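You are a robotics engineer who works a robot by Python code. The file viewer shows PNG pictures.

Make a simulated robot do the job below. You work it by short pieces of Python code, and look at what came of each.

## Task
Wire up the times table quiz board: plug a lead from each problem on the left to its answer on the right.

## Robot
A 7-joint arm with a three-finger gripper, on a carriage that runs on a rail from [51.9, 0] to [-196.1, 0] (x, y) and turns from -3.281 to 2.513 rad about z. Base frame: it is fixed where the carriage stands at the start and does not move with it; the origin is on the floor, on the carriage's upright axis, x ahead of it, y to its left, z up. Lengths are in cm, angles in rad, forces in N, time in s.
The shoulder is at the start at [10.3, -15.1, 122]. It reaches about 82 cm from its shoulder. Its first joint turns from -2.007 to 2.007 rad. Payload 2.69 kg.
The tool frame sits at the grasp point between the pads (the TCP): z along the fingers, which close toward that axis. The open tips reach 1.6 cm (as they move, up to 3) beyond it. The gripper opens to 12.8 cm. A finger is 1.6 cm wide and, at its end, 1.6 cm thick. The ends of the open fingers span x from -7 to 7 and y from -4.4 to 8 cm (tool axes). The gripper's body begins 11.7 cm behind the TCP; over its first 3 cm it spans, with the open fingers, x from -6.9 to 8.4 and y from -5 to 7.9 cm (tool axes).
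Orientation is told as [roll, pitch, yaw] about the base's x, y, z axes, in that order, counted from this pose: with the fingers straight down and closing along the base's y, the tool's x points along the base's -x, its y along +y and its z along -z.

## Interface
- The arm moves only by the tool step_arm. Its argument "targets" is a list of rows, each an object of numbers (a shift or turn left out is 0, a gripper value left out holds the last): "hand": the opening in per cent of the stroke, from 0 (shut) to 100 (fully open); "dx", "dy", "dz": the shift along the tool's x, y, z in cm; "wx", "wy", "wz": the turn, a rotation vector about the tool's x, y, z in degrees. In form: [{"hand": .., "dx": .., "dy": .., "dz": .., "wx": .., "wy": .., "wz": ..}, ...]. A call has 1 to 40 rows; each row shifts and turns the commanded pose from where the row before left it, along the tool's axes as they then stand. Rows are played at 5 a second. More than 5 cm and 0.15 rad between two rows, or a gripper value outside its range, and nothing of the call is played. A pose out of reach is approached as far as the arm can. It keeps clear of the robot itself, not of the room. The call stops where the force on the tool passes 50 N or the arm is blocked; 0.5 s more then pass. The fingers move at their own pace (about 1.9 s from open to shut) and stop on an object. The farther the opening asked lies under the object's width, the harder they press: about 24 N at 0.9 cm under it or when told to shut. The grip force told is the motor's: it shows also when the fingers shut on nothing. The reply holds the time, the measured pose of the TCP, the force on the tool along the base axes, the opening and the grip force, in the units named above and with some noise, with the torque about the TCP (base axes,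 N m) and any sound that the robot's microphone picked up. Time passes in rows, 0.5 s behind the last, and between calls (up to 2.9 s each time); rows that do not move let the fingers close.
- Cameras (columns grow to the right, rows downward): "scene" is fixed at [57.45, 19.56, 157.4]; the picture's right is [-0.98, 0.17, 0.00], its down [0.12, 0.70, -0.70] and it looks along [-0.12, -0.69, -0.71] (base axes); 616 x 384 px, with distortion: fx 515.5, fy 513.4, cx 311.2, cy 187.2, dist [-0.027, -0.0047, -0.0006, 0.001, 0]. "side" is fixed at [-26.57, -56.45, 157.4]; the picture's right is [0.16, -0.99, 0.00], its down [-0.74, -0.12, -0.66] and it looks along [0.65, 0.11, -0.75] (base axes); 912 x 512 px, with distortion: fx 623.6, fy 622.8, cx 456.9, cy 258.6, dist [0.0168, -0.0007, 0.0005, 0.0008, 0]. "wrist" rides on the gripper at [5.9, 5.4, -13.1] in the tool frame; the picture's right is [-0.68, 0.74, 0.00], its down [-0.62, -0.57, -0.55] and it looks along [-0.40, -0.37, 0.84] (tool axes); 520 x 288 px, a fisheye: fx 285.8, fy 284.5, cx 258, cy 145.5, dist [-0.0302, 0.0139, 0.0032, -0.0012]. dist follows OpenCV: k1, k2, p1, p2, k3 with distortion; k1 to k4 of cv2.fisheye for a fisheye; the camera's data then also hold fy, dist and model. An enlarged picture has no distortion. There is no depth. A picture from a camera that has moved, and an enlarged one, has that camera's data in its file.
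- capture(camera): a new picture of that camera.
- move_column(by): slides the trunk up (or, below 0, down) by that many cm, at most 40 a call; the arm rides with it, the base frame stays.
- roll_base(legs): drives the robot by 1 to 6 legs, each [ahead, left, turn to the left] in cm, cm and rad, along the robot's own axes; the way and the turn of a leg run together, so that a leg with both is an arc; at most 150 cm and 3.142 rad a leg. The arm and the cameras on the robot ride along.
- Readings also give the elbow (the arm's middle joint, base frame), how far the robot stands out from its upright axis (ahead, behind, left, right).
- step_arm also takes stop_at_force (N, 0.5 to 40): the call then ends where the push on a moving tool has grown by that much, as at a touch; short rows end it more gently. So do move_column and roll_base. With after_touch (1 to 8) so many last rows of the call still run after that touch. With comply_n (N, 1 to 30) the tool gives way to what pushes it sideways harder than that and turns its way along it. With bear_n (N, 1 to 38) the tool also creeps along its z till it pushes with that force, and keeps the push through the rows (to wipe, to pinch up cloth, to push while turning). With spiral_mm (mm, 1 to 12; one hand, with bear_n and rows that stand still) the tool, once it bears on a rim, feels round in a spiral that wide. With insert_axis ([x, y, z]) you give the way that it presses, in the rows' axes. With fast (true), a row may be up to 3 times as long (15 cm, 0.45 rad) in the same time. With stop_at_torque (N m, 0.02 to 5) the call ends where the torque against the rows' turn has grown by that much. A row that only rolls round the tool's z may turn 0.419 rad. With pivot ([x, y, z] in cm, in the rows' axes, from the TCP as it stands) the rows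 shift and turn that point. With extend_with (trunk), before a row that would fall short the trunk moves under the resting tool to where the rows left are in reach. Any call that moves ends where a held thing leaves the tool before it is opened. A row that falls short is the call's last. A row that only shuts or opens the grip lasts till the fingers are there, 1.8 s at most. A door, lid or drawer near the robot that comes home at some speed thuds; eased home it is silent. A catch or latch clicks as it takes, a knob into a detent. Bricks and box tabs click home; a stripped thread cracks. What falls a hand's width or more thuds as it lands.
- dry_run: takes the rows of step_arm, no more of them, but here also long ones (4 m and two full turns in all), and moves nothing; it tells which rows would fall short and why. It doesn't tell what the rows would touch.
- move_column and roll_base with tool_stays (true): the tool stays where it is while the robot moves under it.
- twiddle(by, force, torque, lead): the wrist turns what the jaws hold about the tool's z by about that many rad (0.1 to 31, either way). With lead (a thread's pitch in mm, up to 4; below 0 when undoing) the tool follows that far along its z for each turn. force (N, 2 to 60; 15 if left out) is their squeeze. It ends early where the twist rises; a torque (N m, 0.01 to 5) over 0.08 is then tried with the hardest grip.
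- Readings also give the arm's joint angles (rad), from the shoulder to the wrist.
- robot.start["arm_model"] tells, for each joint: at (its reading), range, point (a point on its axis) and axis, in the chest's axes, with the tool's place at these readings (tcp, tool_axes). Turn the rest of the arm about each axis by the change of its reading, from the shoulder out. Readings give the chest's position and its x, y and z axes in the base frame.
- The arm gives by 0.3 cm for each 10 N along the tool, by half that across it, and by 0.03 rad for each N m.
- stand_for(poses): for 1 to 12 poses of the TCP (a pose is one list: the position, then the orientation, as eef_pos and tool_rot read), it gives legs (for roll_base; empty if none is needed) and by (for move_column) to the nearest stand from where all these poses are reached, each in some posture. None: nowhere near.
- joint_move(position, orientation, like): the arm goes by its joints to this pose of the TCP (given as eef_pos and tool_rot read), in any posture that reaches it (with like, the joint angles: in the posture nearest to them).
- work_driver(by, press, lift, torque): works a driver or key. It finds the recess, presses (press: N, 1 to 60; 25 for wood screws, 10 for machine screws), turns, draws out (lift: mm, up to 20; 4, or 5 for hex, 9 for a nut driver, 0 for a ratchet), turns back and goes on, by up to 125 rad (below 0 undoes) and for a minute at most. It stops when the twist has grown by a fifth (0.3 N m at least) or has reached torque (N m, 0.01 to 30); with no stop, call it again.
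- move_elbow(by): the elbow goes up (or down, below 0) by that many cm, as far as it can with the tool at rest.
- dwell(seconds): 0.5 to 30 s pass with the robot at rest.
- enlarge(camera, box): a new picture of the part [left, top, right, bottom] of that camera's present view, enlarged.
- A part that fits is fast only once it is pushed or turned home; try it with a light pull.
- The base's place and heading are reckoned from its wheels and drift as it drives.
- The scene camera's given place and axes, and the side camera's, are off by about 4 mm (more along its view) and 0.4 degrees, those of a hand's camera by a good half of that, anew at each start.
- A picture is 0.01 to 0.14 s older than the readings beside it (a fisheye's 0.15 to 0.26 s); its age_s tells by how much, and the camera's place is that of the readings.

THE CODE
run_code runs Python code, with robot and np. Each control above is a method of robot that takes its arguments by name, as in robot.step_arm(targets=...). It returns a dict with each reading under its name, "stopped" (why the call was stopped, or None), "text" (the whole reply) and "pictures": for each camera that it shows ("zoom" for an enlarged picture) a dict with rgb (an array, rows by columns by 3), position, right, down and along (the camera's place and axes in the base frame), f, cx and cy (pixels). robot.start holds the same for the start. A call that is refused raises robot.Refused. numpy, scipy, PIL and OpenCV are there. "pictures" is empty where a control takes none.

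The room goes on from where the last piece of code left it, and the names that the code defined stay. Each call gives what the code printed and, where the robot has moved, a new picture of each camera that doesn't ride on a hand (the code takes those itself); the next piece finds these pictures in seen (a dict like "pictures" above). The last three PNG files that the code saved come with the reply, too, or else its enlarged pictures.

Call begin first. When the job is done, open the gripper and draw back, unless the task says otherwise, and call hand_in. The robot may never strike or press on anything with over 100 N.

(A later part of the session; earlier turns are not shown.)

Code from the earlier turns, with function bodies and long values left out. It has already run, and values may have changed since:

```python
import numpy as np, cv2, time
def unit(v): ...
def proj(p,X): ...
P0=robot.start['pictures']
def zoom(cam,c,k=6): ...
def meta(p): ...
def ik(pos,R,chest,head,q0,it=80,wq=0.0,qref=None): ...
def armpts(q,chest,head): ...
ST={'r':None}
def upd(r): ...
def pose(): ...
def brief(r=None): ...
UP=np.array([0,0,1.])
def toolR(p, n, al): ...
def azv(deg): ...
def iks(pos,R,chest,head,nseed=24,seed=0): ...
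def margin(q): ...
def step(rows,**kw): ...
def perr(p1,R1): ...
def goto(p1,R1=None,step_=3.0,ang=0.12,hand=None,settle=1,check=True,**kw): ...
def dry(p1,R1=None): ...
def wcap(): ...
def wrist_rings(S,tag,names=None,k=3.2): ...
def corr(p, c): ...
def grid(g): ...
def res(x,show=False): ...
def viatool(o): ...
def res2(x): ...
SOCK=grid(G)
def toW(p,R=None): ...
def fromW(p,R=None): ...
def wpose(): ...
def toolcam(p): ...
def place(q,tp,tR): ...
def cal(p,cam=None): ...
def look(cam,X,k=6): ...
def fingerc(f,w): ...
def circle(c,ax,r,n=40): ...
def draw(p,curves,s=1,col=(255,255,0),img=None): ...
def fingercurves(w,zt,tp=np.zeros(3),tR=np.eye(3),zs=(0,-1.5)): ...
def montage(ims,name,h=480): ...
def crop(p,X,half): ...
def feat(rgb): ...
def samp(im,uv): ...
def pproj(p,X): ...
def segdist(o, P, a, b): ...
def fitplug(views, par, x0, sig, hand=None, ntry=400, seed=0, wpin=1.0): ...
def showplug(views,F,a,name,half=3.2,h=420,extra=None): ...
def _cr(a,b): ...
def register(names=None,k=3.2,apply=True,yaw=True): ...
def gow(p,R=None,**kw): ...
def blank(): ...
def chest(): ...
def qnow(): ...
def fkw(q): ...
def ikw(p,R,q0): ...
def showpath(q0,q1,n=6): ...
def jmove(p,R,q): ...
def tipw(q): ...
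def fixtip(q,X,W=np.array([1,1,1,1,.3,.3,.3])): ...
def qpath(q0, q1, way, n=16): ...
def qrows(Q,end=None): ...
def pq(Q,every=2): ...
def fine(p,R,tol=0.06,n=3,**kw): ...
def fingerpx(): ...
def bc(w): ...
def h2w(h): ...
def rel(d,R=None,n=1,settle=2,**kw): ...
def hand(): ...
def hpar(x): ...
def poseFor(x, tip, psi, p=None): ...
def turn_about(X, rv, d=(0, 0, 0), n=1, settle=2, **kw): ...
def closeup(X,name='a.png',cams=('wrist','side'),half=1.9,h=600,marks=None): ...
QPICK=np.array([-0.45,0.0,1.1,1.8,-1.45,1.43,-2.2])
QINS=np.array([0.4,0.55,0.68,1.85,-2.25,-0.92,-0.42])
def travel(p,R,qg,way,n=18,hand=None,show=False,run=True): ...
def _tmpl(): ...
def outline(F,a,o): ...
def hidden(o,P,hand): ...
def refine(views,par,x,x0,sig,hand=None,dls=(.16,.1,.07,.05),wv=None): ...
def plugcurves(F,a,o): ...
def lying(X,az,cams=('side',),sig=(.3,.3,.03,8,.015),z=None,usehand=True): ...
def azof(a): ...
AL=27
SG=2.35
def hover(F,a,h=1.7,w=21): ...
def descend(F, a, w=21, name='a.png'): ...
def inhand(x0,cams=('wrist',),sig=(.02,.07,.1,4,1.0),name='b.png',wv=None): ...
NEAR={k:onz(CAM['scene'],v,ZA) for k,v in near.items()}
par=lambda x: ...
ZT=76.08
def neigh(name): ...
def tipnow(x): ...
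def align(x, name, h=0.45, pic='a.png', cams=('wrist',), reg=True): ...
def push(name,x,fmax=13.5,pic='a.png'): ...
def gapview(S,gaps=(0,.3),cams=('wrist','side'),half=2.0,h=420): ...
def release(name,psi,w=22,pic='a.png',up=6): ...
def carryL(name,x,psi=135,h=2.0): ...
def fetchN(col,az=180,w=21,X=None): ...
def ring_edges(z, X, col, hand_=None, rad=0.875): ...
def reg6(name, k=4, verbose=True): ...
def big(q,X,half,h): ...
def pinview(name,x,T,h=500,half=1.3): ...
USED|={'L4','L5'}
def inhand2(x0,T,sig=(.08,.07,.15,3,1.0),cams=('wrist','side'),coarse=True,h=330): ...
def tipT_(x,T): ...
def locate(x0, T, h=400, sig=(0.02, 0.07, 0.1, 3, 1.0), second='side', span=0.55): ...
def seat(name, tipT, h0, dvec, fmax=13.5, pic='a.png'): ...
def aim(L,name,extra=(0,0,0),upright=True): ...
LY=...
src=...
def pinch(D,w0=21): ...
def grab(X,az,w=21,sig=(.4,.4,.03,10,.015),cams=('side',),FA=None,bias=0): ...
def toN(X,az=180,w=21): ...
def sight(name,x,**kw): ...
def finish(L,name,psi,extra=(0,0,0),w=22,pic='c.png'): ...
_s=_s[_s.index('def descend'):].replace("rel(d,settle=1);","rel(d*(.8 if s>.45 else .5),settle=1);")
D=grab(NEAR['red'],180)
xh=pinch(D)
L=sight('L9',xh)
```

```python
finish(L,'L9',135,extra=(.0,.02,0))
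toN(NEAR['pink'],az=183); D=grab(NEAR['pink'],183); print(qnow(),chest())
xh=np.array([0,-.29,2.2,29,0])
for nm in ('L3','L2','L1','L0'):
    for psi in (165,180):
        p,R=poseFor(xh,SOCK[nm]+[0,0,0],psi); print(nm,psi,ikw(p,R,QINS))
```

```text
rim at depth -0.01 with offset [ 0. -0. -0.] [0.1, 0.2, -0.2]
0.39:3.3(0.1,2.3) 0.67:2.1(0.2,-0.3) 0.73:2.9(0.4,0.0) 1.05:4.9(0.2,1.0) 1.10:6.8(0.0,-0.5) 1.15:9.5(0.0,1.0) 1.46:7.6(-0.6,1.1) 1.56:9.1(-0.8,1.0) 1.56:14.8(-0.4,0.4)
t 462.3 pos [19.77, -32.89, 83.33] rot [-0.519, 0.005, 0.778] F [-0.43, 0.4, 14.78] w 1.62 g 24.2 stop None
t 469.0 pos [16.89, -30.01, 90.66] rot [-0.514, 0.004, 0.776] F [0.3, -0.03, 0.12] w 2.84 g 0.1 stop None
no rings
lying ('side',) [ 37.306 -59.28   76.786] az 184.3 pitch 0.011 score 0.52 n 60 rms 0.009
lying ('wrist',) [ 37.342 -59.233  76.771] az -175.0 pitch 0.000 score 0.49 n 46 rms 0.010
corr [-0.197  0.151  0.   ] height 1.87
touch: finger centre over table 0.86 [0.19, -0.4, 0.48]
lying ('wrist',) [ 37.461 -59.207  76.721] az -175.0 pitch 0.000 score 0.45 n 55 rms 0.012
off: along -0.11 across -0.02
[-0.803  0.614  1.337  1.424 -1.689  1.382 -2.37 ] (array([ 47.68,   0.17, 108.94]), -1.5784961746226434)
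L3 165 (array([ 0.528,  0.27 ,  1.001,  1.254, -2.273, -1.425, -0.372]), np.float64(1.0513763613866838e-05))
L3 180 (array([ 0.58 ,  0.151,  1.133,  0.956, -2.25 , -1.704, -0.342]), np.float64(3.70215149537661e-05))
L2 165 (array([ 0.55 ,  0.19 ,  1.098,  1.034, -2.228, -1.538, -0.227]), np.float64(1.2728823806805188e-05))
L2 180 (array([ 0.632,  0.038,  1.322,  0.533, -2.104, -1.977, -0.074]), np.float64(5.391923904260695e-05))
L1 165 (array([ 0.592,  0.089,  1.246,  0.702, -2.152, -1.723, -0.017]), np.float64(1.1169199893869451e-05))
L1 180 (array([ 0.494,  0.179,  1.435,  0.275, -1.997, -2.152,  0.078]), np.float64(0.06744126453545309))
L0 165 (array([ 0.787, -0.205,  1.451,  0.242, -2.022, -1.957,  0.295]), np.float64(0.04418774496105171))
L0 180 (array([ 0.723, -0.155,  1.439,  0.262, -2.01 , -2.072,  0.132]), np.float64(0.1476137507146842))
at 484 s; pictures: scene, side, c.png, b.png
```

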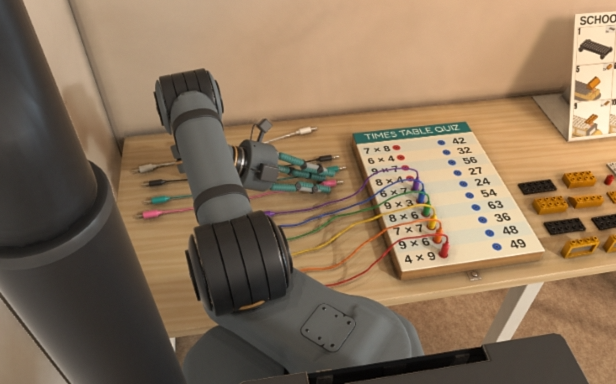

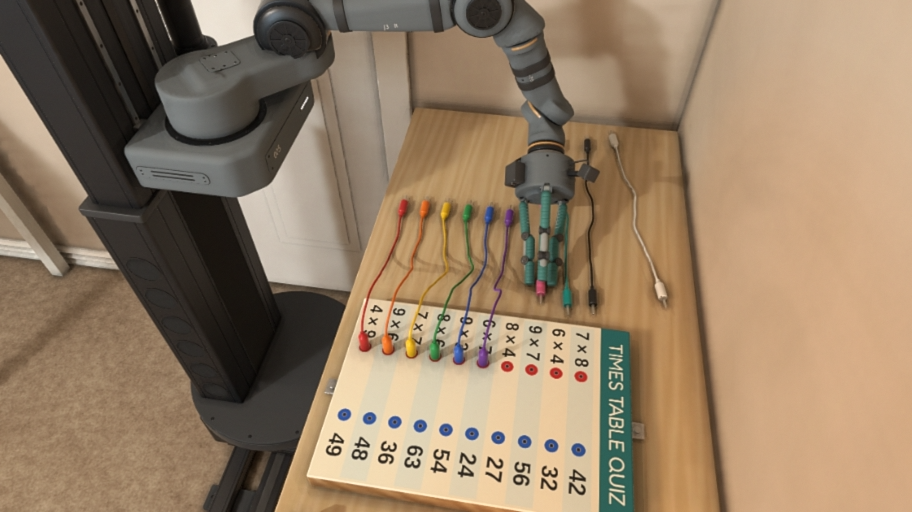

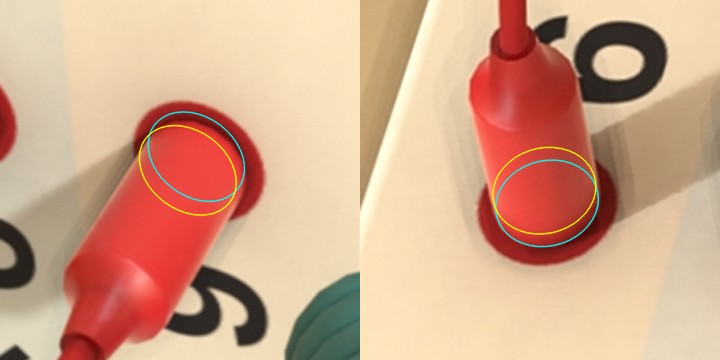

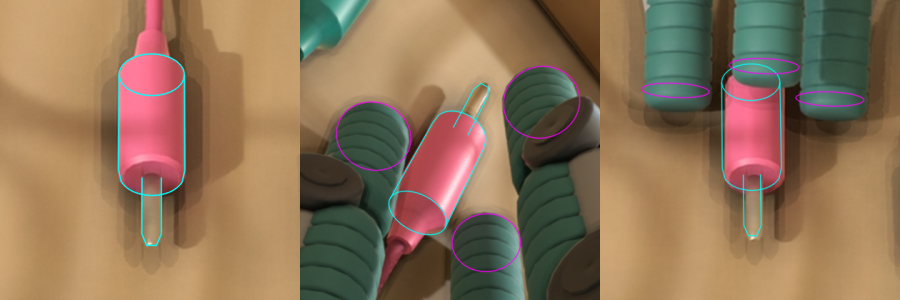

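```python
src=r'''
def sight1(name,x,t=.16,h=400,sig=(.02,.07,.1,3,1.0),dls=(.09,.07,.05),second=None):
    # wrist view only, with the distance along its sight line as found on the earlier plugs
    T=reg6(name); tp,tR=T
    def par(x): F,a=hpar(x); return tp+tR@F,tR@a
    F,a=par(np.array(x,float)); vw=place(toolcam(zoom('wrist',proj(cal(meta(P0['wrist']),'wrist'),F),5)),*T); hd=(tp,tR,ST['r']['gripper_width'])
    F,a,x,q=refine([vw],par,x,x,sig,hand=hd,dls=dls); d=unit(F+a*1.5-vw['position']); F2=F+d*t; ims=[]
    for v in [vw]+[look(c,F2+a*.8,6) for c in ('side','scene')]:
        qq=big(v,F2+a*.7,1.7,h); ims.append(draw(qq,plugcurves(F2,a,qq['position'])[::2],1,(0,255,255),qq['rgb'].copy()))
    montage(ims,'a.png',h)
    L=dict(x=x,tipT=tR.T@(F2+a*1.8-tp),tip=F2+a*1.8,a=a,d=d,T=T,vw=vw)
    print('in hand',x,'n %d rms %.3f'%q,'tip in tool',L['tipT'],'| tip-socket',L['tip']-SOCK[name],'axis',a); return L
QINS2=np.array([0.55,0.2,1.0,1.2,-2.25,-1.5,-0.35])
def carryL2(name,x,psi=170,h=2.0,run=True):
    S=SOCK[name]; p,R=poseFor(x,S+[0,0,h],psi); t=tipw(qnow())
    way=[[t[0]-1,t[1],84],[31,(t[1]+S[1])/2,86.2]]
    return travel(p,R,QINS2,way,n=26,show=True,run=run)
'''
open('lib23.py','w').write(src); exec(src)
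xh=pinch(D); carryL2('L3',xh); print(qnow()); L=sight1('L3',xh)
```

```text
t 492.3 pos [41.26, -59.0, 80.85] rot [1.105, 0.004, 1.65] F [0.01, -0.2, -0.36] w 1.64 g 23.7 stop None
lifted [-0.004 -0.273  2.068 27.82  -0.1  ] n 37 rms 0.011
  q [-0.8   0.62  1.28  1.47 -1.69  1.39 -2.39] tip [ 39.5 -58.9  79.1] z [-0.89 -0.07 -0.45] wr [ 66. -57.  93.] el [ 64. -45. 114.]
  q [-0.8   0.66  1.1   1.7  -1.72  1.2  -2.23] tip [ 39.1 -58.8  80.8] z [-0.83 -0.14 -0.54] wr [ 64. -55.  98.] el [ 62. -44. 119.]
  q [-0.77  0.7   0.92  1.9  -1.76  0.99 -2.07] tip [ 38.8 -58.9  82.5] z [-0.74 -0.2  -0.64] wr [ 61. -53. 103.] el [ 60. -42. 124.]
  q [-0.7   0.73  0.74  2.06 -1.8   0.77 -1.92] tip [ 38.2 -58.8  84.1] z [-0.62 -0.26 -0.74] wr [ 56. -51. 107.] el [ 57. -40. 128.]
  q [-0.57  0.74  0.62  2.17 -1.85  0.54 -1.76] tip [ 36.6 -58.4  84.6] z [-0.5  -0.29 -0.82] wr [ 51. -50. 110.] el [ 53. -38. 130.]
  q [-0.42  0.72  0.52  2.24 -1.9   0.29 -1.6 ] tip [ 34.9 -58.   85.1] z [-0.36 -0.33 -0.87] wr [ 45. -48. 112.] el [ 49. -37. 132.]
  q [-0.24  0.69  0.46  2.27 -1.96  0.04 -1.44] tip [ 33.2 -57.7  85.5] z [-0.21 -0.36 -0.91] wr [ 39. -47. 113.] el [ 44. -35. 133.]
  q [-0.06  0.63  0.44  2.25 -2.02 -0.21 -1.28] tip [ 31.6 -57.3  86. ] z [-0.06 -0.38 -0.92] wr [ 33. -46. 114.] el [ 40. -34. 133.]
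  q [ 0.11  0.56  0.49  2.16 -2.07 -0.45 -1.13] tip [ 29.9 -56.9  86.1] z [ 0.09 -0.38 -0.92] wr [ 26. -45. 114.] el [ 35. -34. 133.]
  q [ 0.26  0.49  0.57  2.03 -2.12 -0.69 -0.97] tip [ 28.1 -56.6  85.9] z [ 0.23 -0.37 -0.9 ] wr [ 20. -45. 113.] el [ 31. -34. 131.]
  q [ 0.38  0.41  0.68  1.85 -2.16 -0.91 -0.81] tip [ 26.4 -56.3  85.7] z [ 0.34 -0.33 -0.88] wr [ 15. -46. 112.] el [ 27. -35. 129.]
  q [ 0.46  0.34  0.78  1.65 -2.2  -1.12 -0.65] tip [ 24.7 -56.   85.6] z [ 0.42 -0.27 -0.87] wr [ 11. -48. 111.] el [ 24. -35. 127.]
  q [ 0.52  0.27  0.89  1.43 -2.24 -1.32 -0.49] tip [ 22.9 -55.7  85.4] z [ 0.46 -0.18 -0.87] wr [  8. -50. 111.] el [ 22. -36. 124.]
  q [ 0.56  0.2   0.98  1.19 -2.28 -1.52 -0.33] tip [ 21.2 -55.4  85.2] z [ 0.46 -0.08 -0.88] wr [  6. -53. 112.] el [ 21. -38. 122.]
[ 0.675  0.052  0.984  1.218 -2.281 -1.471 -0.34 ]
reg6 [('L3', 72), ('L2', 72), ('L2', 72), ('L1', 72)] [-0.083 -0.004 -0.078] [-0.05 -0.22 -0.15] dr 0.030 rms 0.007
in hand [ 0.001 -0.299  2.063 28.68   0.268] n 38 rms 0.010 tip in tool [-0.027  0.745  6.131] | tip-socket [ 0.008 -0.062  1.713] axis [-0.011 -0.005 -1.   ]
at 499 s; pictures: scene, side, b.png, a.png
```

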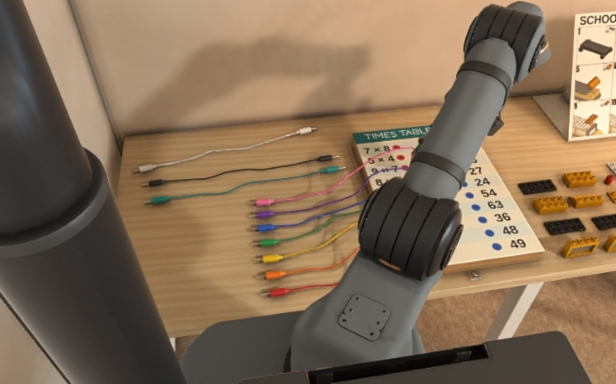

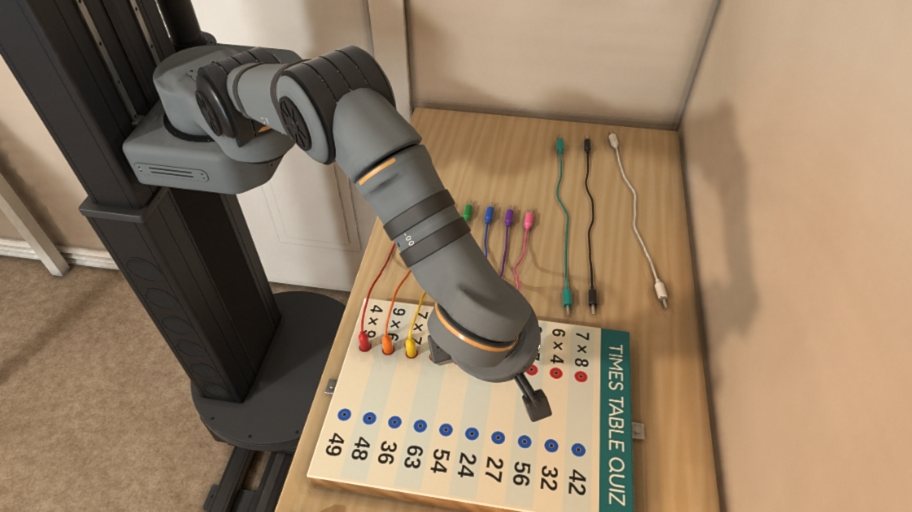

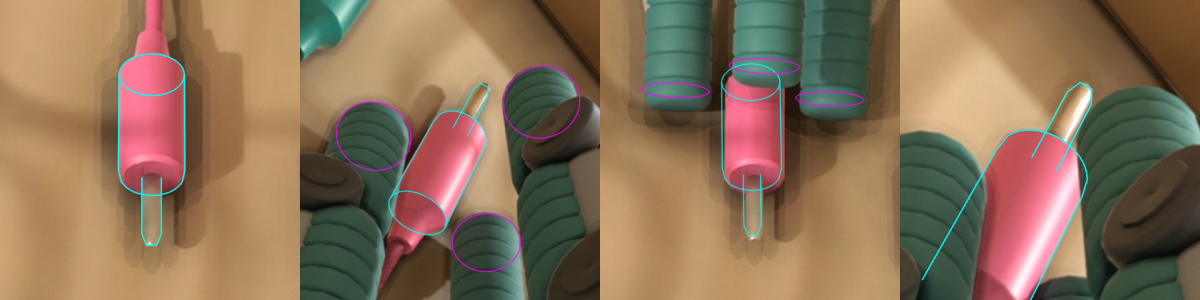

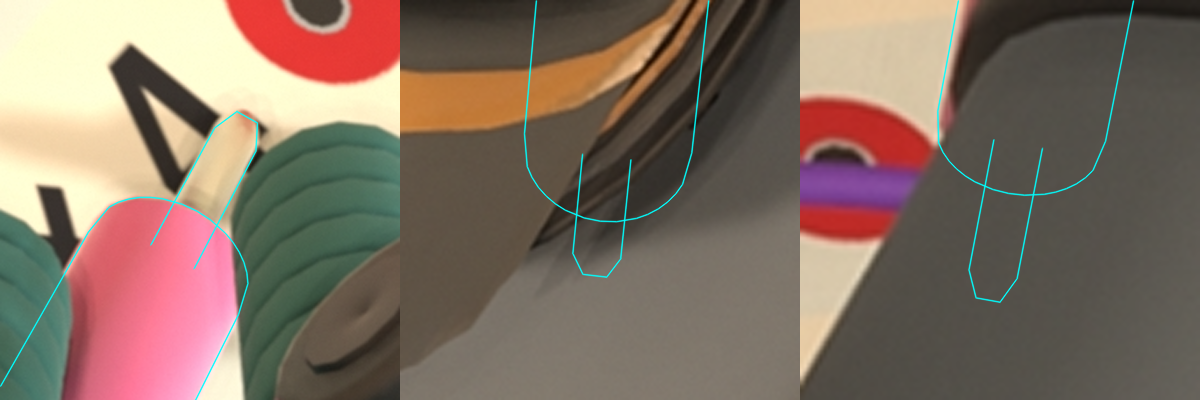

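```python
finish(L,'L3',170)
toN(NEAR['teal'],az=184); D=grab(NEAR['teal'],184); print(qnow())
```

```text
0.45:1.6(-1.1,0.1) 0.51:3.6(-0.5,0.0) 0.85:2.7(-0.8,-0.8) 0.99:2.5(-0.2,-0.3) 1.11:4.7(-0.1,-0.6) 1.16:7.0(-0.2,-0.9) 1.43:8.2(0.1,-1.1) 1.61:7.4(-1.1,0.1) 1.66:9.8(-1.3,-0.9) 1.66:14.8(-1.7,-0.8)
t 520.1 pos [19.24, -55.01, 83.29] rot [-0.494, 0.009, 1.393] F [-1.71, -0.78, 14.76] w 1.64 g 24.1 stop None
t 526.8 pos [15.21, -54.29, 90.52] rot [-0.49, -0.001, 1.392] F [-0.53, 0.28, 0.48] w 2.84 g 0.0 stop None
register 2 rings; shift [-0.111 -0.077 -0.146] yaw -0.0000 rms 0.004
lying ('side',) [ 35.752 -63.704  76.774] az 184.9 pitch 0.004 score 0.44 n 60 rms 0.005
lying ('wrist',) [ 35.82  -63.843  76.77 ] az -175.0 pitch -0.000 score 0.52 n 44 rms 0.012
corr [ 0.077 -0.102  0.   ] height 1.87
touch: finger centre over table 0.90 [-0.03, 0.16, 0.19]
lying ('wrist',) [ 35.811 -63.749  76.757] az -175.1 pitch 0.000 score 0.46 n 54 rms 0.012
off: along -0.05 across 0.06
[-0.291 -0.017  1.396  1.293 -1.592  1.475 -2.468]
at 543 s; pictures: scene, side, c.png, b.png
```

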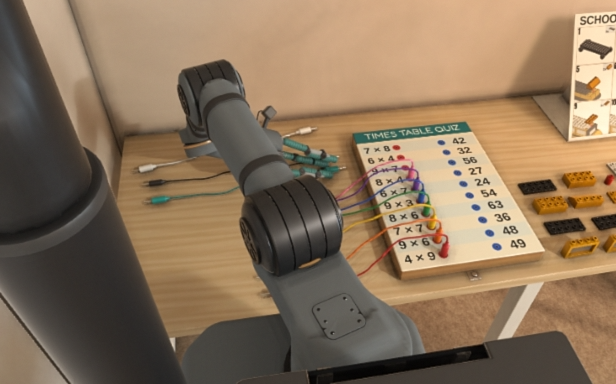

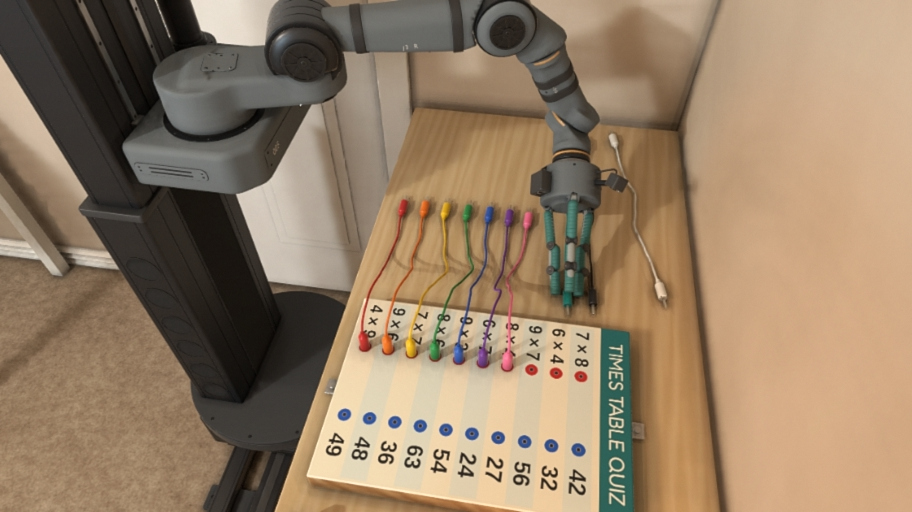

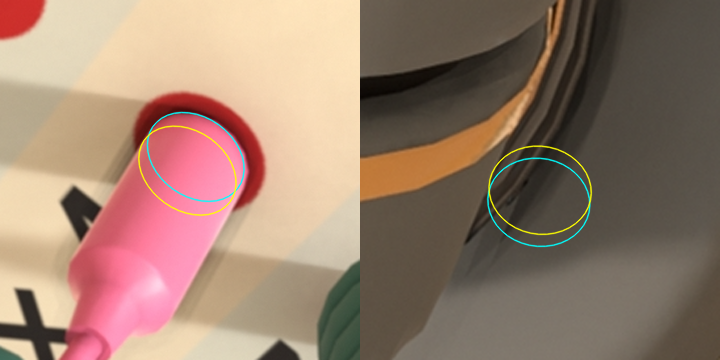

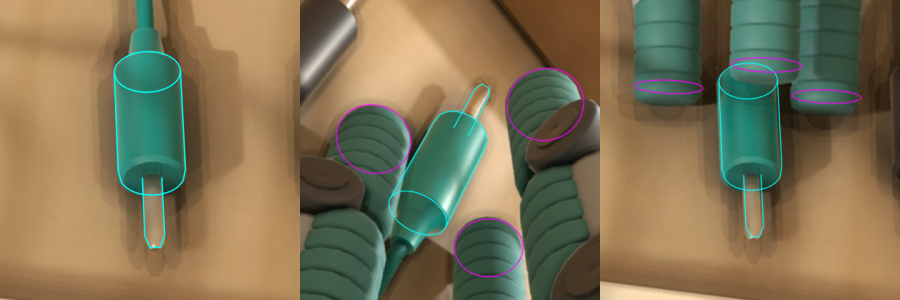

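```python
src=open('lib23.py').read().replace("[vw]+[look(c,F2+a*.8,6) for c in ('side','scene')]","[vw]+[look(c,F2+a*.8,6) for c in (second or ())]").replace("show=True,","show=False,")
open('lib23.py','w').write(src); exec(src)
xh=pinch(D); carryL2('L2',xh,psi=166); print(qnow()); L=sight1('L2',xh)
```

```text
t 551.3 pos [39.75, -63.38, 80.85] rot [1.103, -0.001, 1.654] F [-0.22, -0.07, -0.08] w 1.65 g 23.9 stop None
lifted [-0.005 -0.235  2.193 28.693  1.201] n 37 rms 0.009
[ 0.651  0.047  1.101  0.969 -2.21  -1.623 -0.136]
reg6 [('L2', 72), ('L1', 72), ('L1', 72), ('L0', 72)] [-0.038  0.033  0.04 ] [0.26 0.06 0.01] dr 0.026 rms 0.005
in hand [-0.003 -0.253  2.196 29.074  0.992] n 37 rms 0.013 tip in tool [0.021 0.874 6.214] | tip-socket [ 0.257 -0.007  1.763] axis [-0.001  0.012 -1.   ]
at 558 s; pictures: scene, side, b.png, a.png
```

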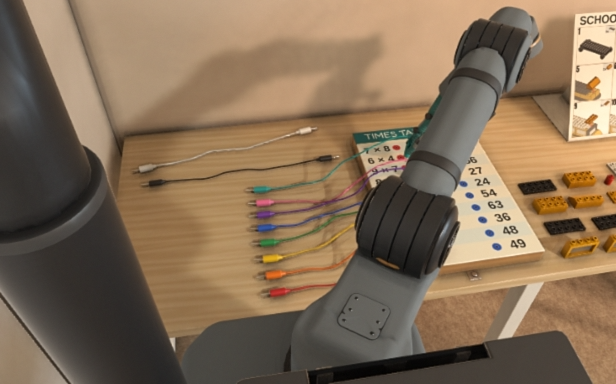

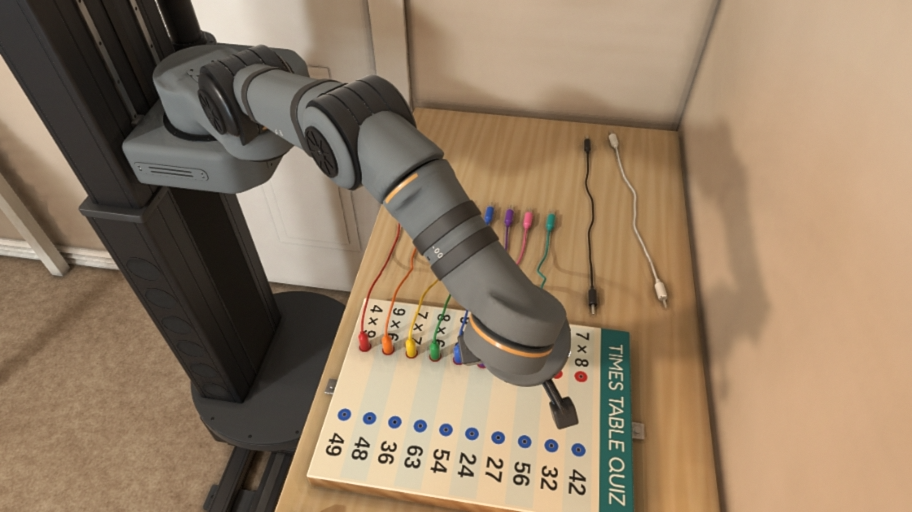

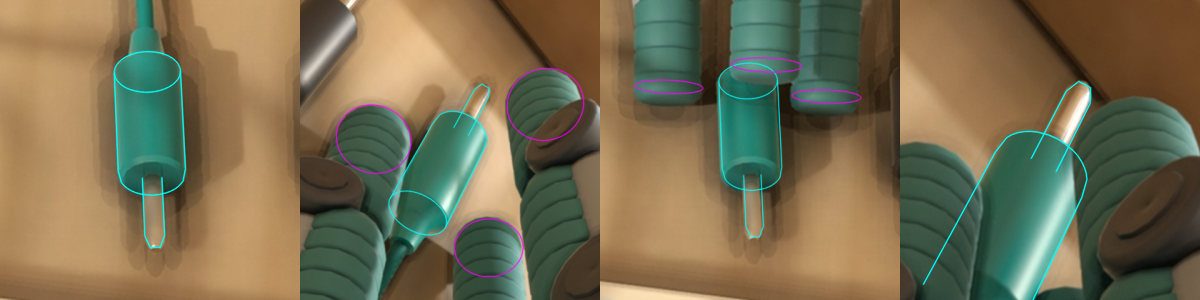

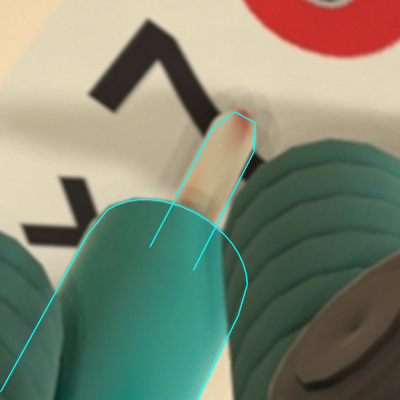

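```python
finish(L,'L2',166)
toN(NEAR['black'],az=185); D=grab(NEAR['black'],185); print(qnow())
```

```text
0.59:1.2(-1.6,0.1) 0.79:3.2(-0.6,0.2) 0.84:2.4(-1.3,0.0) 1.02:2.9(-0.3,-0.4) 1.32:4.7(-0.1,-0.0) 1.30:6.7(-0.4,0.0) 1.35:8.7(-1.3,0.1) 1.70:7.8(-1.0,-0.3) 1.79:9.1(-1.5,0.0) 1.80:11.3(-1.0,-0.4) 1.80:15.5(-1.1,0.0)
t 580.5 pos [19.23, -58.52, 83.39] rot [-0.515, -0.016, 1.332] F [-1.1, 0.01, 15.52] w 1.65 g 23.8 stop None
t 587.6 pos [15.25, -57.58, 90.4] rot [-0.5, -0.026, 1.335] F [-0.06, 0.1, 0.33] w 2.84 g 0.1 stop None
register 2 rings; shift [0.114 0.12  0.047] yaw -0.0000 rms 0.004
lying ('side',) [ 36.55  -67.686  76.773] az 182.1 pitch 0.003 score 0.26 n 60 rms 0.009
lying ('wrist',) [ 36.721 -67.772  76.77 ] az -177.3 pitch 0.000 score 0.31 n 45 rms 0.011
corr [ 0.17  -0.183  0.   ] height 1.67
touch: finger centre over table 0.76 [0.01, -0.29, 0.47]
lying ('wrist',) [ 36.663 -67.715  76.621] az -177.2 pitch 0.001 score 0.23 n 56 rms 0.010
off: along 0.10 across 0.04
[-0.339  0.058  1.595  0.749 -1.581  1.686 -2.862]
at 604 s; pictures: scene, side, c.png, b.png
```

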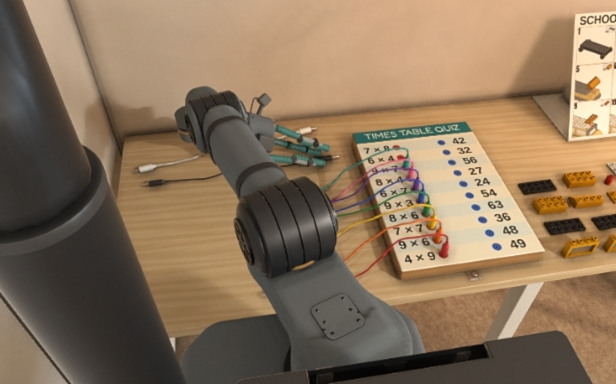

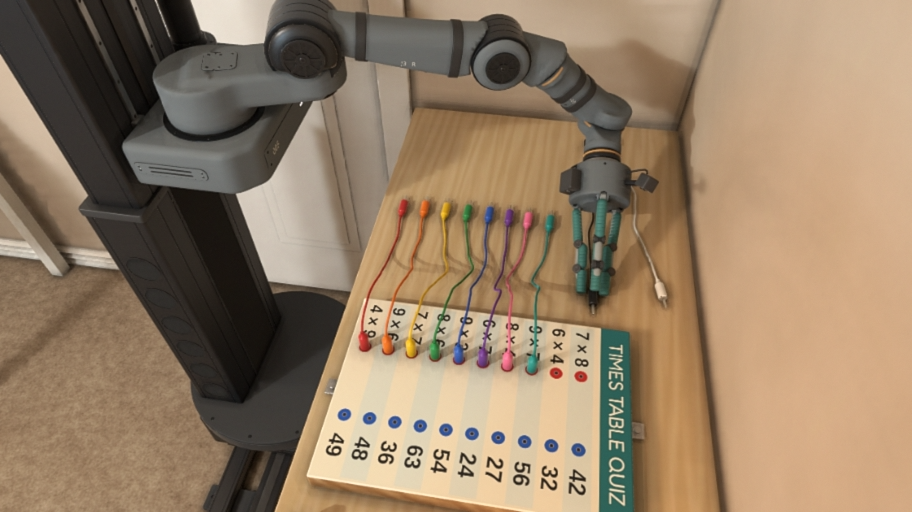

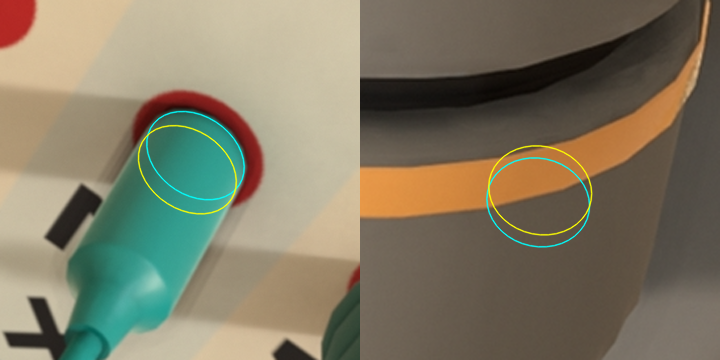

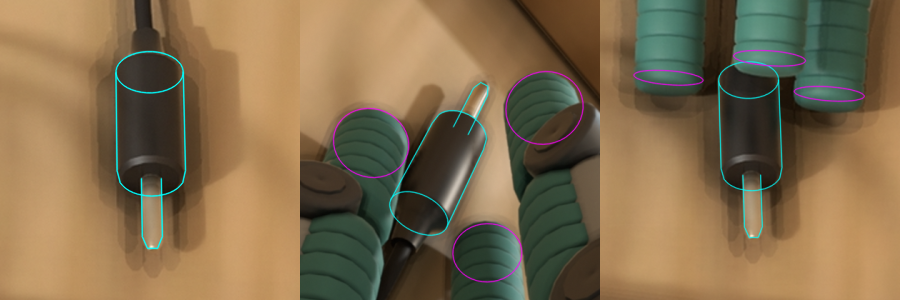

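```python
xh=pinch(D); carryL2('L1',xh,psi=162); print(qnow()); L=sight1('L1',xh,t=.19)
```

```text
t 612.6 pos [40.67, -67.64, 80.86] rot [1.102, 0.001, 1.603] F [-0.11, -0.12, -0.37] w 1.64 g 24.1 stop None
lifted [ 0.001 -0.262  2.368 28.012  1.801] n 36 rms 0.010
[ 0.644  0.016  1.227  0.675 -2.142 -1.773  0.094]
reg6 [('L1', 72), ('L0', 72), ('L0', 72)] [ 0.158  0.05  -0.069] [ 0.08 -0.47 -0.1 ] dr 0.030 rms 0.004
in hand [-0.001 -0.266  2.332 29.144  2.152] n 38 rms 0.009 tip in tool [0.102 0.928 6.364] | tip-socket [ 0.014 -0.033  1.761] axis [-0.009  0.002 -1.   ]
at 620 s; pictures: scene, side, b.png, a.png
```

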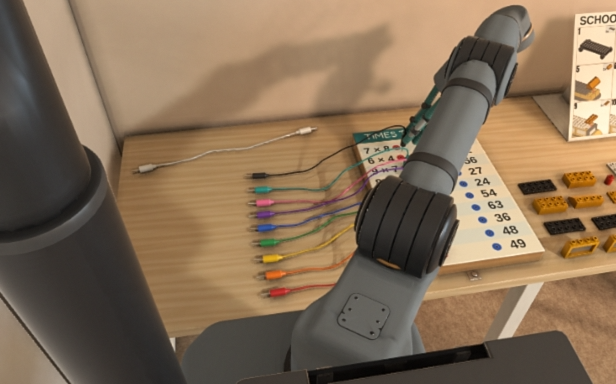

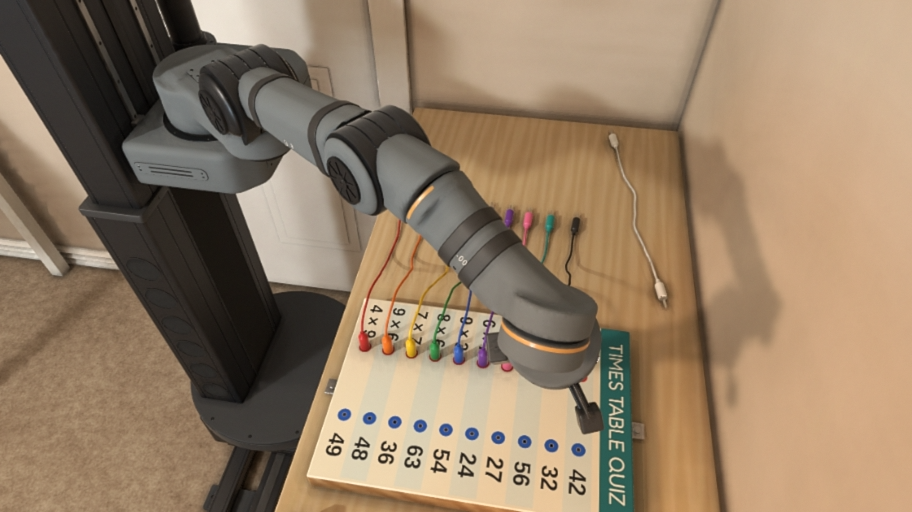

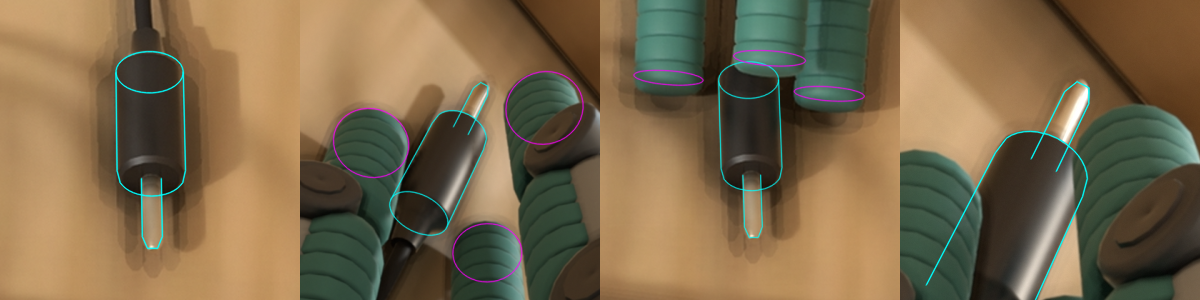

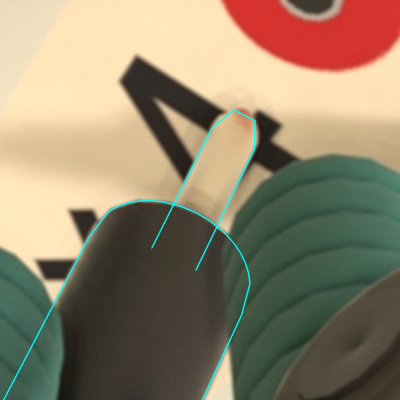

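```python
src=r'''
def seat(name,tipT,h0,dvec,fmax=13.5,pic='a.png'):
    S=SOCK[name]; u=unit(dvec*[1,1,0]); v=np.cross(UP,u); tipT=np.array(tipT); ct=toolcam(meta(P0['wrist']))['position']
    def dep(): tp,tR=wpose(); return S[2]-(tp+tR@tipT)[2]
    if h0>.75:
        r=rel([0,0,-(h0-.65)],n=4,settle=0,stop_at_force=3)
        if r['stopped']: brief(); raise RuntimeError('touched on the way down')
    h=min(h0,.65)
    for k in range(7):
        r=rel([0,0,-(h+.45)],n=int((h+.45)/.07),settle=2,stop_at_force=3.0); d=dep()
        if not r['stopped']: break
        upd(robot.dwell(seconds=.5)); T=reg6(name,verbose=False); o=T[0]+T[1]@ct; P=T[0]+T[1]@tipT; dd=unit(P-o); t=(S[2]+.02-P[2])/dd[2]; e=S-(P+dd*t); e[2]=0
        print('stop at depth %.2f (%.2f by sight); along sight %.2f; off'%(d,S[2]-P[2],t),e)
        if S[2]-P[2]>.3 and np.linalg.norm((S-P)[:2])<.13 and k>0: break
        if abs(t)>.7 or np.linalg.norm(e)>.5: rel([0,0,.4]); closeup(S+[0,0,.7],name=pic,h=500); return False
        tipT=tipT+T[1].T@dd*t
        if np.linalg.norm(e)<.05: e=e+[.07*u,-.07*u,.07*v,-.07*v][k%4]
        rel([0,0,.3],settle=0); rel(e,settle=1); h=.3
    else:
        closeup(S+[0,0,.7],name=pic,h=500); return False
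    log=[]
    for i in range(16):
        r=rel([0,0,-.2],n=3,settle=3,stop_at_force=9); f=r.get('mean force',r['wrist_force']); d=dep()
        log.append('%.2f:%.1f(%.1f,%.1f)'%(d,f[2],f[0],f[1]))
        if r['stopped'] or f[2]>fmax or np.hypot(f[0],f[1])>8 or d>2.35: break
    print(' '.join(log)); brief()
    ok=d>1.35 and f[2]>10 and i>=6
    if not ok: montage(gapview(S),pic,420)
    return ok
'''
open('lib24.py','w').write(src); exec(src)
finish(L,'L1',162,extra=-unit(L['d']*[1,1,0])*.08)
print(qnow())
```

```text
0.32:-0.1(0.7,0.0) 0.56:2.3(-0.1,-0.1) 0.77:3.9(-0.0,-0.1) 0.96:2.5(-0.1,-0.5) 1.06:2.9(0.2,-0.9) 1.23:4.9(0.1,-0.5) 1.41:7.4(0.4,-1.5) 1.43:9.7(-0.1,-1.1) 1.74:7.9(-0.1,-1.6) 1.80:8.9(0.1,-0.1) 1.81:12.4(-0.8,-1.1) 1.81:16.3(-0.5,-1.1)
t 643.8 pos [19.4, -61.94, 83.52] rot [-0.5, -0.027, 1.265] F [-0.49, -1.12, 16.34] w 1.64 g 24.0 stop None
t 649.8 pos [16.25, -60.75, 88.25] rot [-0.486, -0.037, 1.265] F [-1.0, 0.2, -0.7] w 2.83 g 0.0 stop None
   > out of reach, approached as far as the arm can: row 3 (row 3: the arm is stretched; short by 0.7 cm and 0.0 rad)
register 1 rings; shift [-0.034 -0.11  -0.018] yaw -0.0000 rms 0.000
[ 0.737 -0.047  1.36   0.302 -1.99  -2.098  0.342]
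at 650 s; pictures: scene, side, c.png
```

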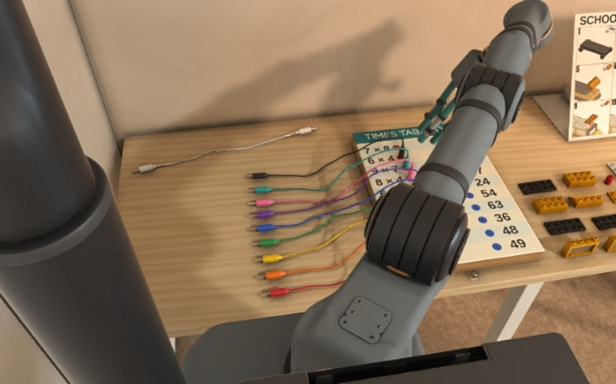

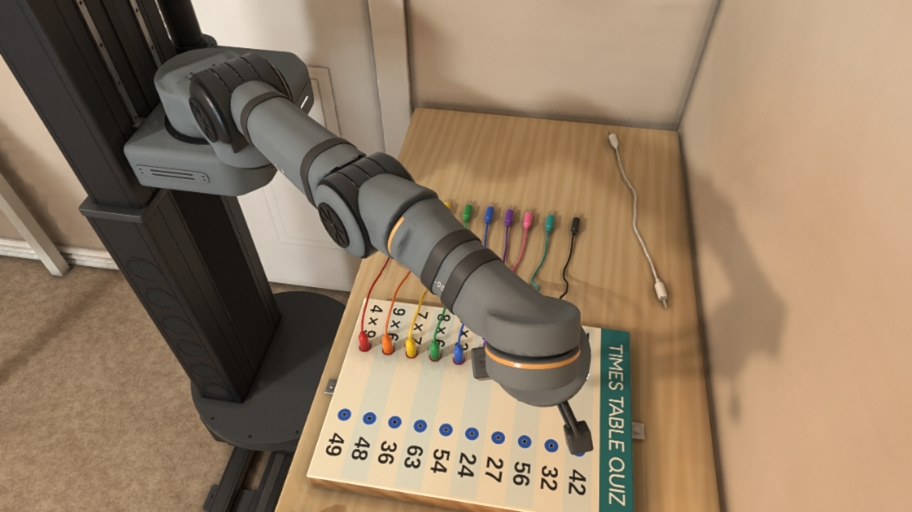

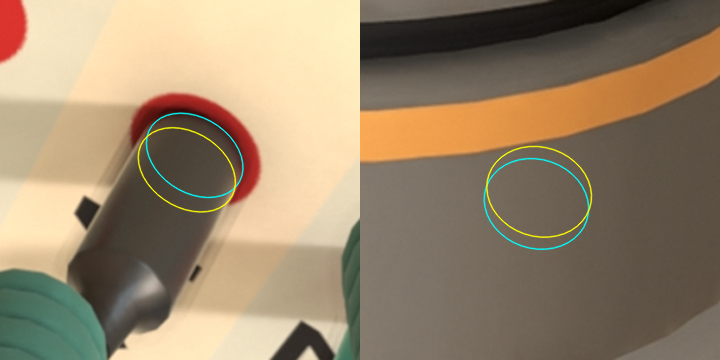

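```python
rel([0,6,4],n=3); brief()
toN([39,-60],az=190)
F,a,s,vs=lying(NEAR['white'],194,sig=(.5,.5,.03,10,.015)); showplug(vs,F,a,'b.png',h=400); Fw,aw=F,a
for xb,cz in ((51.5,108),(51.5,100),(51.5,96)):
    for dy in (0,5,10,15):
        for al in (27,):
            R=toolR(azv(azof(a)+dy),UP,al); X=F-a*SG; X[2]=ZT+.9; p=X-R@bc(2.6)
            out=[ik(p+[0,0,dz],R,[xb,0,cz],-1.578,[-.3,0,1.5,.8,-1.5,1.6,-2.7]) for dz in (0,5)]
            print(xb,cz,dy,al,[(q.round(2),round(e,3)) for q,e in out])
```

```text
t 650.9 pos [16.19, -54.71, 92.24] rot [-0.49, -0.033, 1.271] F [0.46, 0.55, 0.0] w 2.83 g 0.0 stop None
lying ('side',) [ 39.726 -78.803  76.786] az 191.0 pitch 0.011 score 0.52 n 60 rms 0.011
51.5 108 0 27 [(array([-0.08, -0.23,  1.61,  0.6 , -1.62,  1.59, -2.97]), np.float64(0.115)), (array([-0.06, -0.25,  1.46,  0.75, -1.63,  1.59, -2.97]), np.float64(0.1))]
51.5 108 5 27 [(array([-0.21, -0.05,  1.61,  0.62, -1.64,  1.49, -2.97]), np.float64(0.062)), (array([-0.18, -0.09,  1.44,  0.79, -1.64,  1.5 , -2.97]), np.float64(0.052))]
51.5 108 10 27 [(array([-0.24, -0.01,  1.6 ,  0.64, -1.66,  1.41, -2.96]), np.float64(0.0)), (array([-0.24, -0.01,  1.41,  0.86, -1.67,  1.4 , -2.93]), np.float64(0.0))]
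51.5 108 15 27 [(array([-0.22, -0.03,  1.48,  0.96, -1.75,  1.28, -2.73]), np.float64(0.0)), (array([-0.22, -0.03,  1.31,  1.11, -1.75,  1.28, -2.75]), np.float64(0.0))]
51.5 100 0 27 [(array([-0.07, -0.24,  1.36,  0.85, -1.63,  1.59, -2.97]), np.float64(0.104)), (array([-0.08, -0.23,  1.21,  0.99, -1.64,  1.59, -2.97]), np.float64(0.122))]
51.5 100 5 27 [(array([-0.17, -0.11,  1.34,  0.89, -1.64,  1.51, -2.97]), np.float64(0.055)), (array([-0.14, -0.15,  1.18,  1.04, -1.65,  1.52, -2.97]), np.float64(0.075))]
51.5 100 10 27 [(array([-0.24, -0.01,  1.32,  0.93, -1.66,  1.41, -2.95]), np.float64(0.0)), (array([-0.23, -0.02,  1.17,  1.06, -1.66,  1.41, -2.97]), np.float64(0.015))]
51.5 100 15 27 [(array([-0.22, -0.02,  1.23,  1.16, -1.73,  1.29, -2.78]), np.float64(0.0)), (array([-0.23, -0.02,  1.1 ,  1.22, -1.7 ,  1.31, -2.87]), np.float64(0.0))]
51.5 96 0 27 [(array([-0.08, -0.23,  1.24,  0.96, -1.64,  1.59, -2.97]), np.float64(0.117)), (array([-0.08, -0.23,  1.09,  1.09, -1.65,  1.59, -2.97]), np.float64(0.146))]
51.5 96 5 27 [(array([-0.15, -0.13,  1.21,  1.01, -1.65,  1.51, -2.97]), np.float64(0.07)), (array([-0.4 ,  0.2 ,  1.06,  1.14, -1.67,  1.43, -2.97]), np.float64(0.104))]
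51.5 96 10 27 [(array([-0.27,  0.02,  1.2 ,  1.03, -1.66,  1.41, -2.97]), np.float64(0.01)), (array([-0.12, -0.16,  1.04,  1.18, -1.66,  1.44, -2.97]), np.float64(0.05))]
51.5 96 15 27 [(array([-0.23, -0.02,  1.12,  1.21, -1.71,  1.3 , -2.85]), np.float64(0.0)), (array([-0.23, -0.01,  1.01,  1.22, -1.67,  1.33, -2.97]), np.float64(0.0))]
at 658 s; pictures: scene, side, b.png
```

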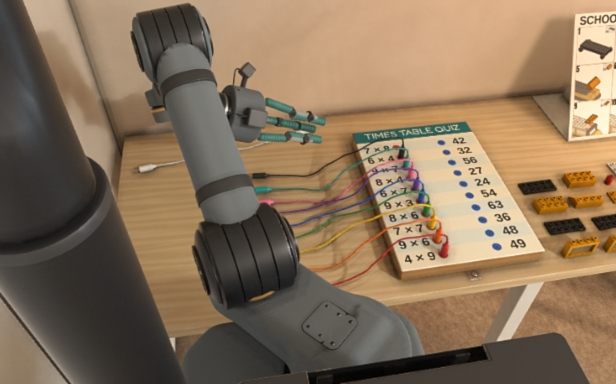

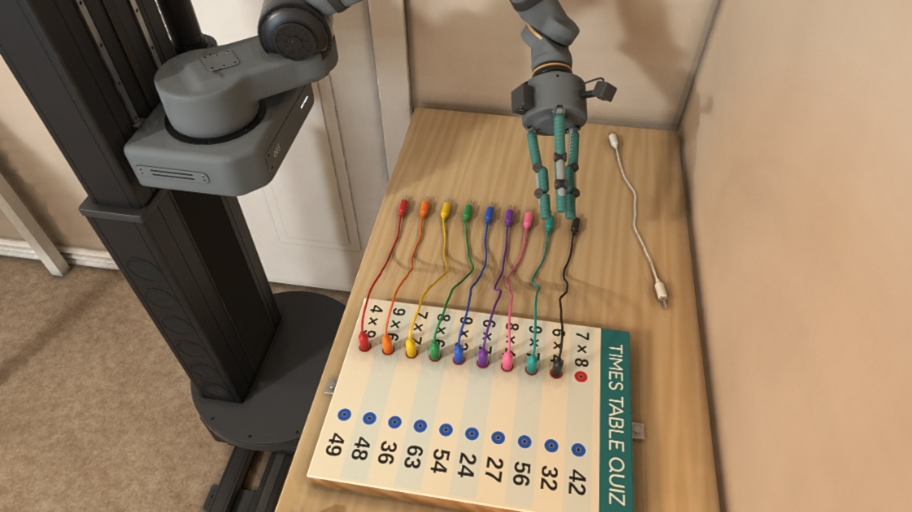

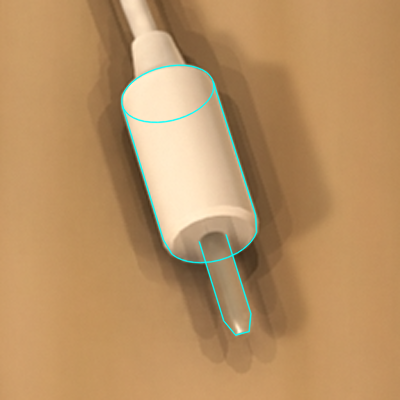

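```python
xb=ST['r']['robot x, y, heading'][0]; upd(robot.roll_base(legs=[[0,51.4-xb,0]],tool_stays=True)); brief(); print(ST['r']['robot x, y, heading'],chest())
az=azof(aw)+360; Rk=toolR(azv(az+15),UP,27); X=Fw-unit(aw*[1,1,0])*1.8; X[2]=ZT+.9; pk=X-Rk@bc(h2w(25))
travel(pk+[0,0,5],Rk,[-.22,-.03,1.31,1.11,-1.75,1.28,-2.75],[[40,-72,88]],hand=25); print(qnow())
gow(pk+[0,0,1.8],Rk,step_=1.5,settle=2,stop_at_force=3); brief(); print(qnow())
F,a,s,vs=lying(Fw-aw*1.4,az,('wrist',),sig=(.25,.25,.01,1.5,.005)); tp,tR=wpose()
showplug(vs+[look('side',Fw-aw)],F,a,'a.png',half=4,extra=fingercurves(ST['r']['gripper_width'],2.45,tp,tR,(0,))); print(F-Fw)
```

```text
t 659.0 pos [43.27, -59.97, 92.63] rot [1.1, -0.006, 1.744] F [-0.7, 0.2, 0.5] w 2.64 g 0.1 stop None
[51.73, 0.04, -1.578] (array([ 51.45,  -0.05, 109.15]), -1.578396180474634)
[-0.424  0.255  1.36   1.033 -1.766  1.225 -2.765]
t 665.4 pos [43.07, -77.81, 80.84] rot [1.1, -0.001, 2.022] F [0.14, 0.03, -0.19] w 3.14 g 0.1 stop None
[-0.403  0.227  1.463  0.949 -1.773  1.227 -2.745]
lying ('wrist',) [ 40.097 -78.865  76.769] az 191.5 pitch 0.000 score 0.44 n 44 rms 0.005
[ 0.37  -0.062 -0.017]
at 665 s; pictures: scene, side, a.png
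```

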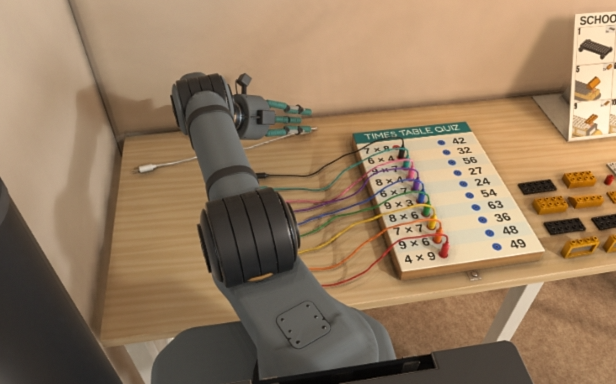

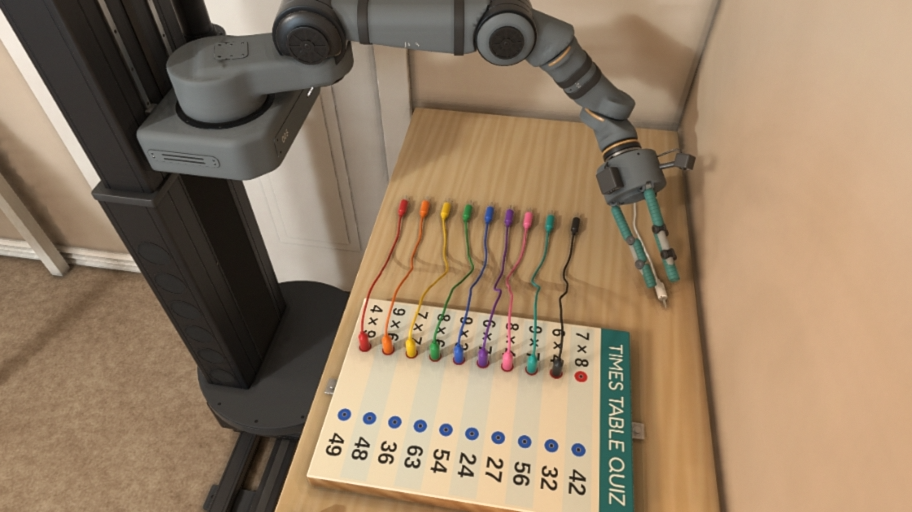

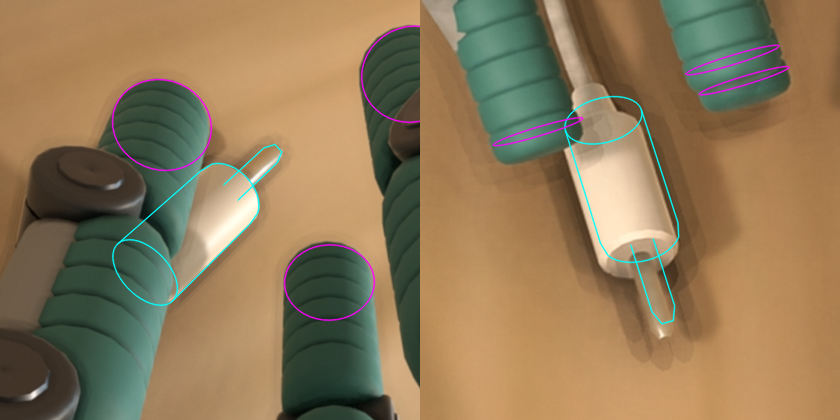

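```python
ap=unit(a*[1,1,0]); d=F-ap*1.8-(tp+tR@bc(ST['r']['gripper_width'])); hgt=-d[2]; d[2]=0; print(d,hgt)
rel(d*.8,settle=1); r=rel([0,0,-(hgt-.75)],n=3,settle=0,stop_at_force=2.5)
if not r['stopped']: r=rel([0,0,-1.0],n=14,settle=0,stop_at_force=2)
r=upd(robot.dwell(seconds=.5)); tp,tR=wpose(); c=tp+tR@bc(r['gripper_width']); print('touch',c[2]-ZT)
F2,a2,s,v2=lying(F-ap*1.4,az,('wrist',),sig=(.2,.2,.01,2,.005),z=c[2]-.22); side=np.cross(UP,ap); off=F2-a2*1.8-c; print(off@ap,off@side)
i1=showplug(v2,F2,a2,None,half=3.6,h=350)
assert .65<c[2]-ZT<1.15 and abs(off@side)<.45
rel(side*(off@side)+[0,0,.03],settle=0); step([{'hand':18},{}]); rel([0,0,-.27],settle=1); step([{'hand':0},{}]); r=rel([0,0,.8],n=2); brief()
i2=[big(look(cm,c+[0,0,.8],5),c+[-1,0,.8],3.6,350)['rgb'] for cm in ('wrist','side')]
montage(i1+i2,'a.png',350)
```

```text
[ 0.196 -0.027  0.   ] 1.8804345913759732
touch 0.7499164808367311
lying ('wrist',) [ 39.769 -78.724  76.612] az 191.4 pitch 0.000 score 0.18 n 54 rms 0.008
0.13910743391087455 -0.018183448245688724
t 678.3 pos [43.15, -77.82, 79.71] rot [1.102, 0.0, 2.02] F [-0.27, 0.25, -0.31] w 1.64 g 23.5 stop None
at 678 s; pictures: scene, side, a.png
```

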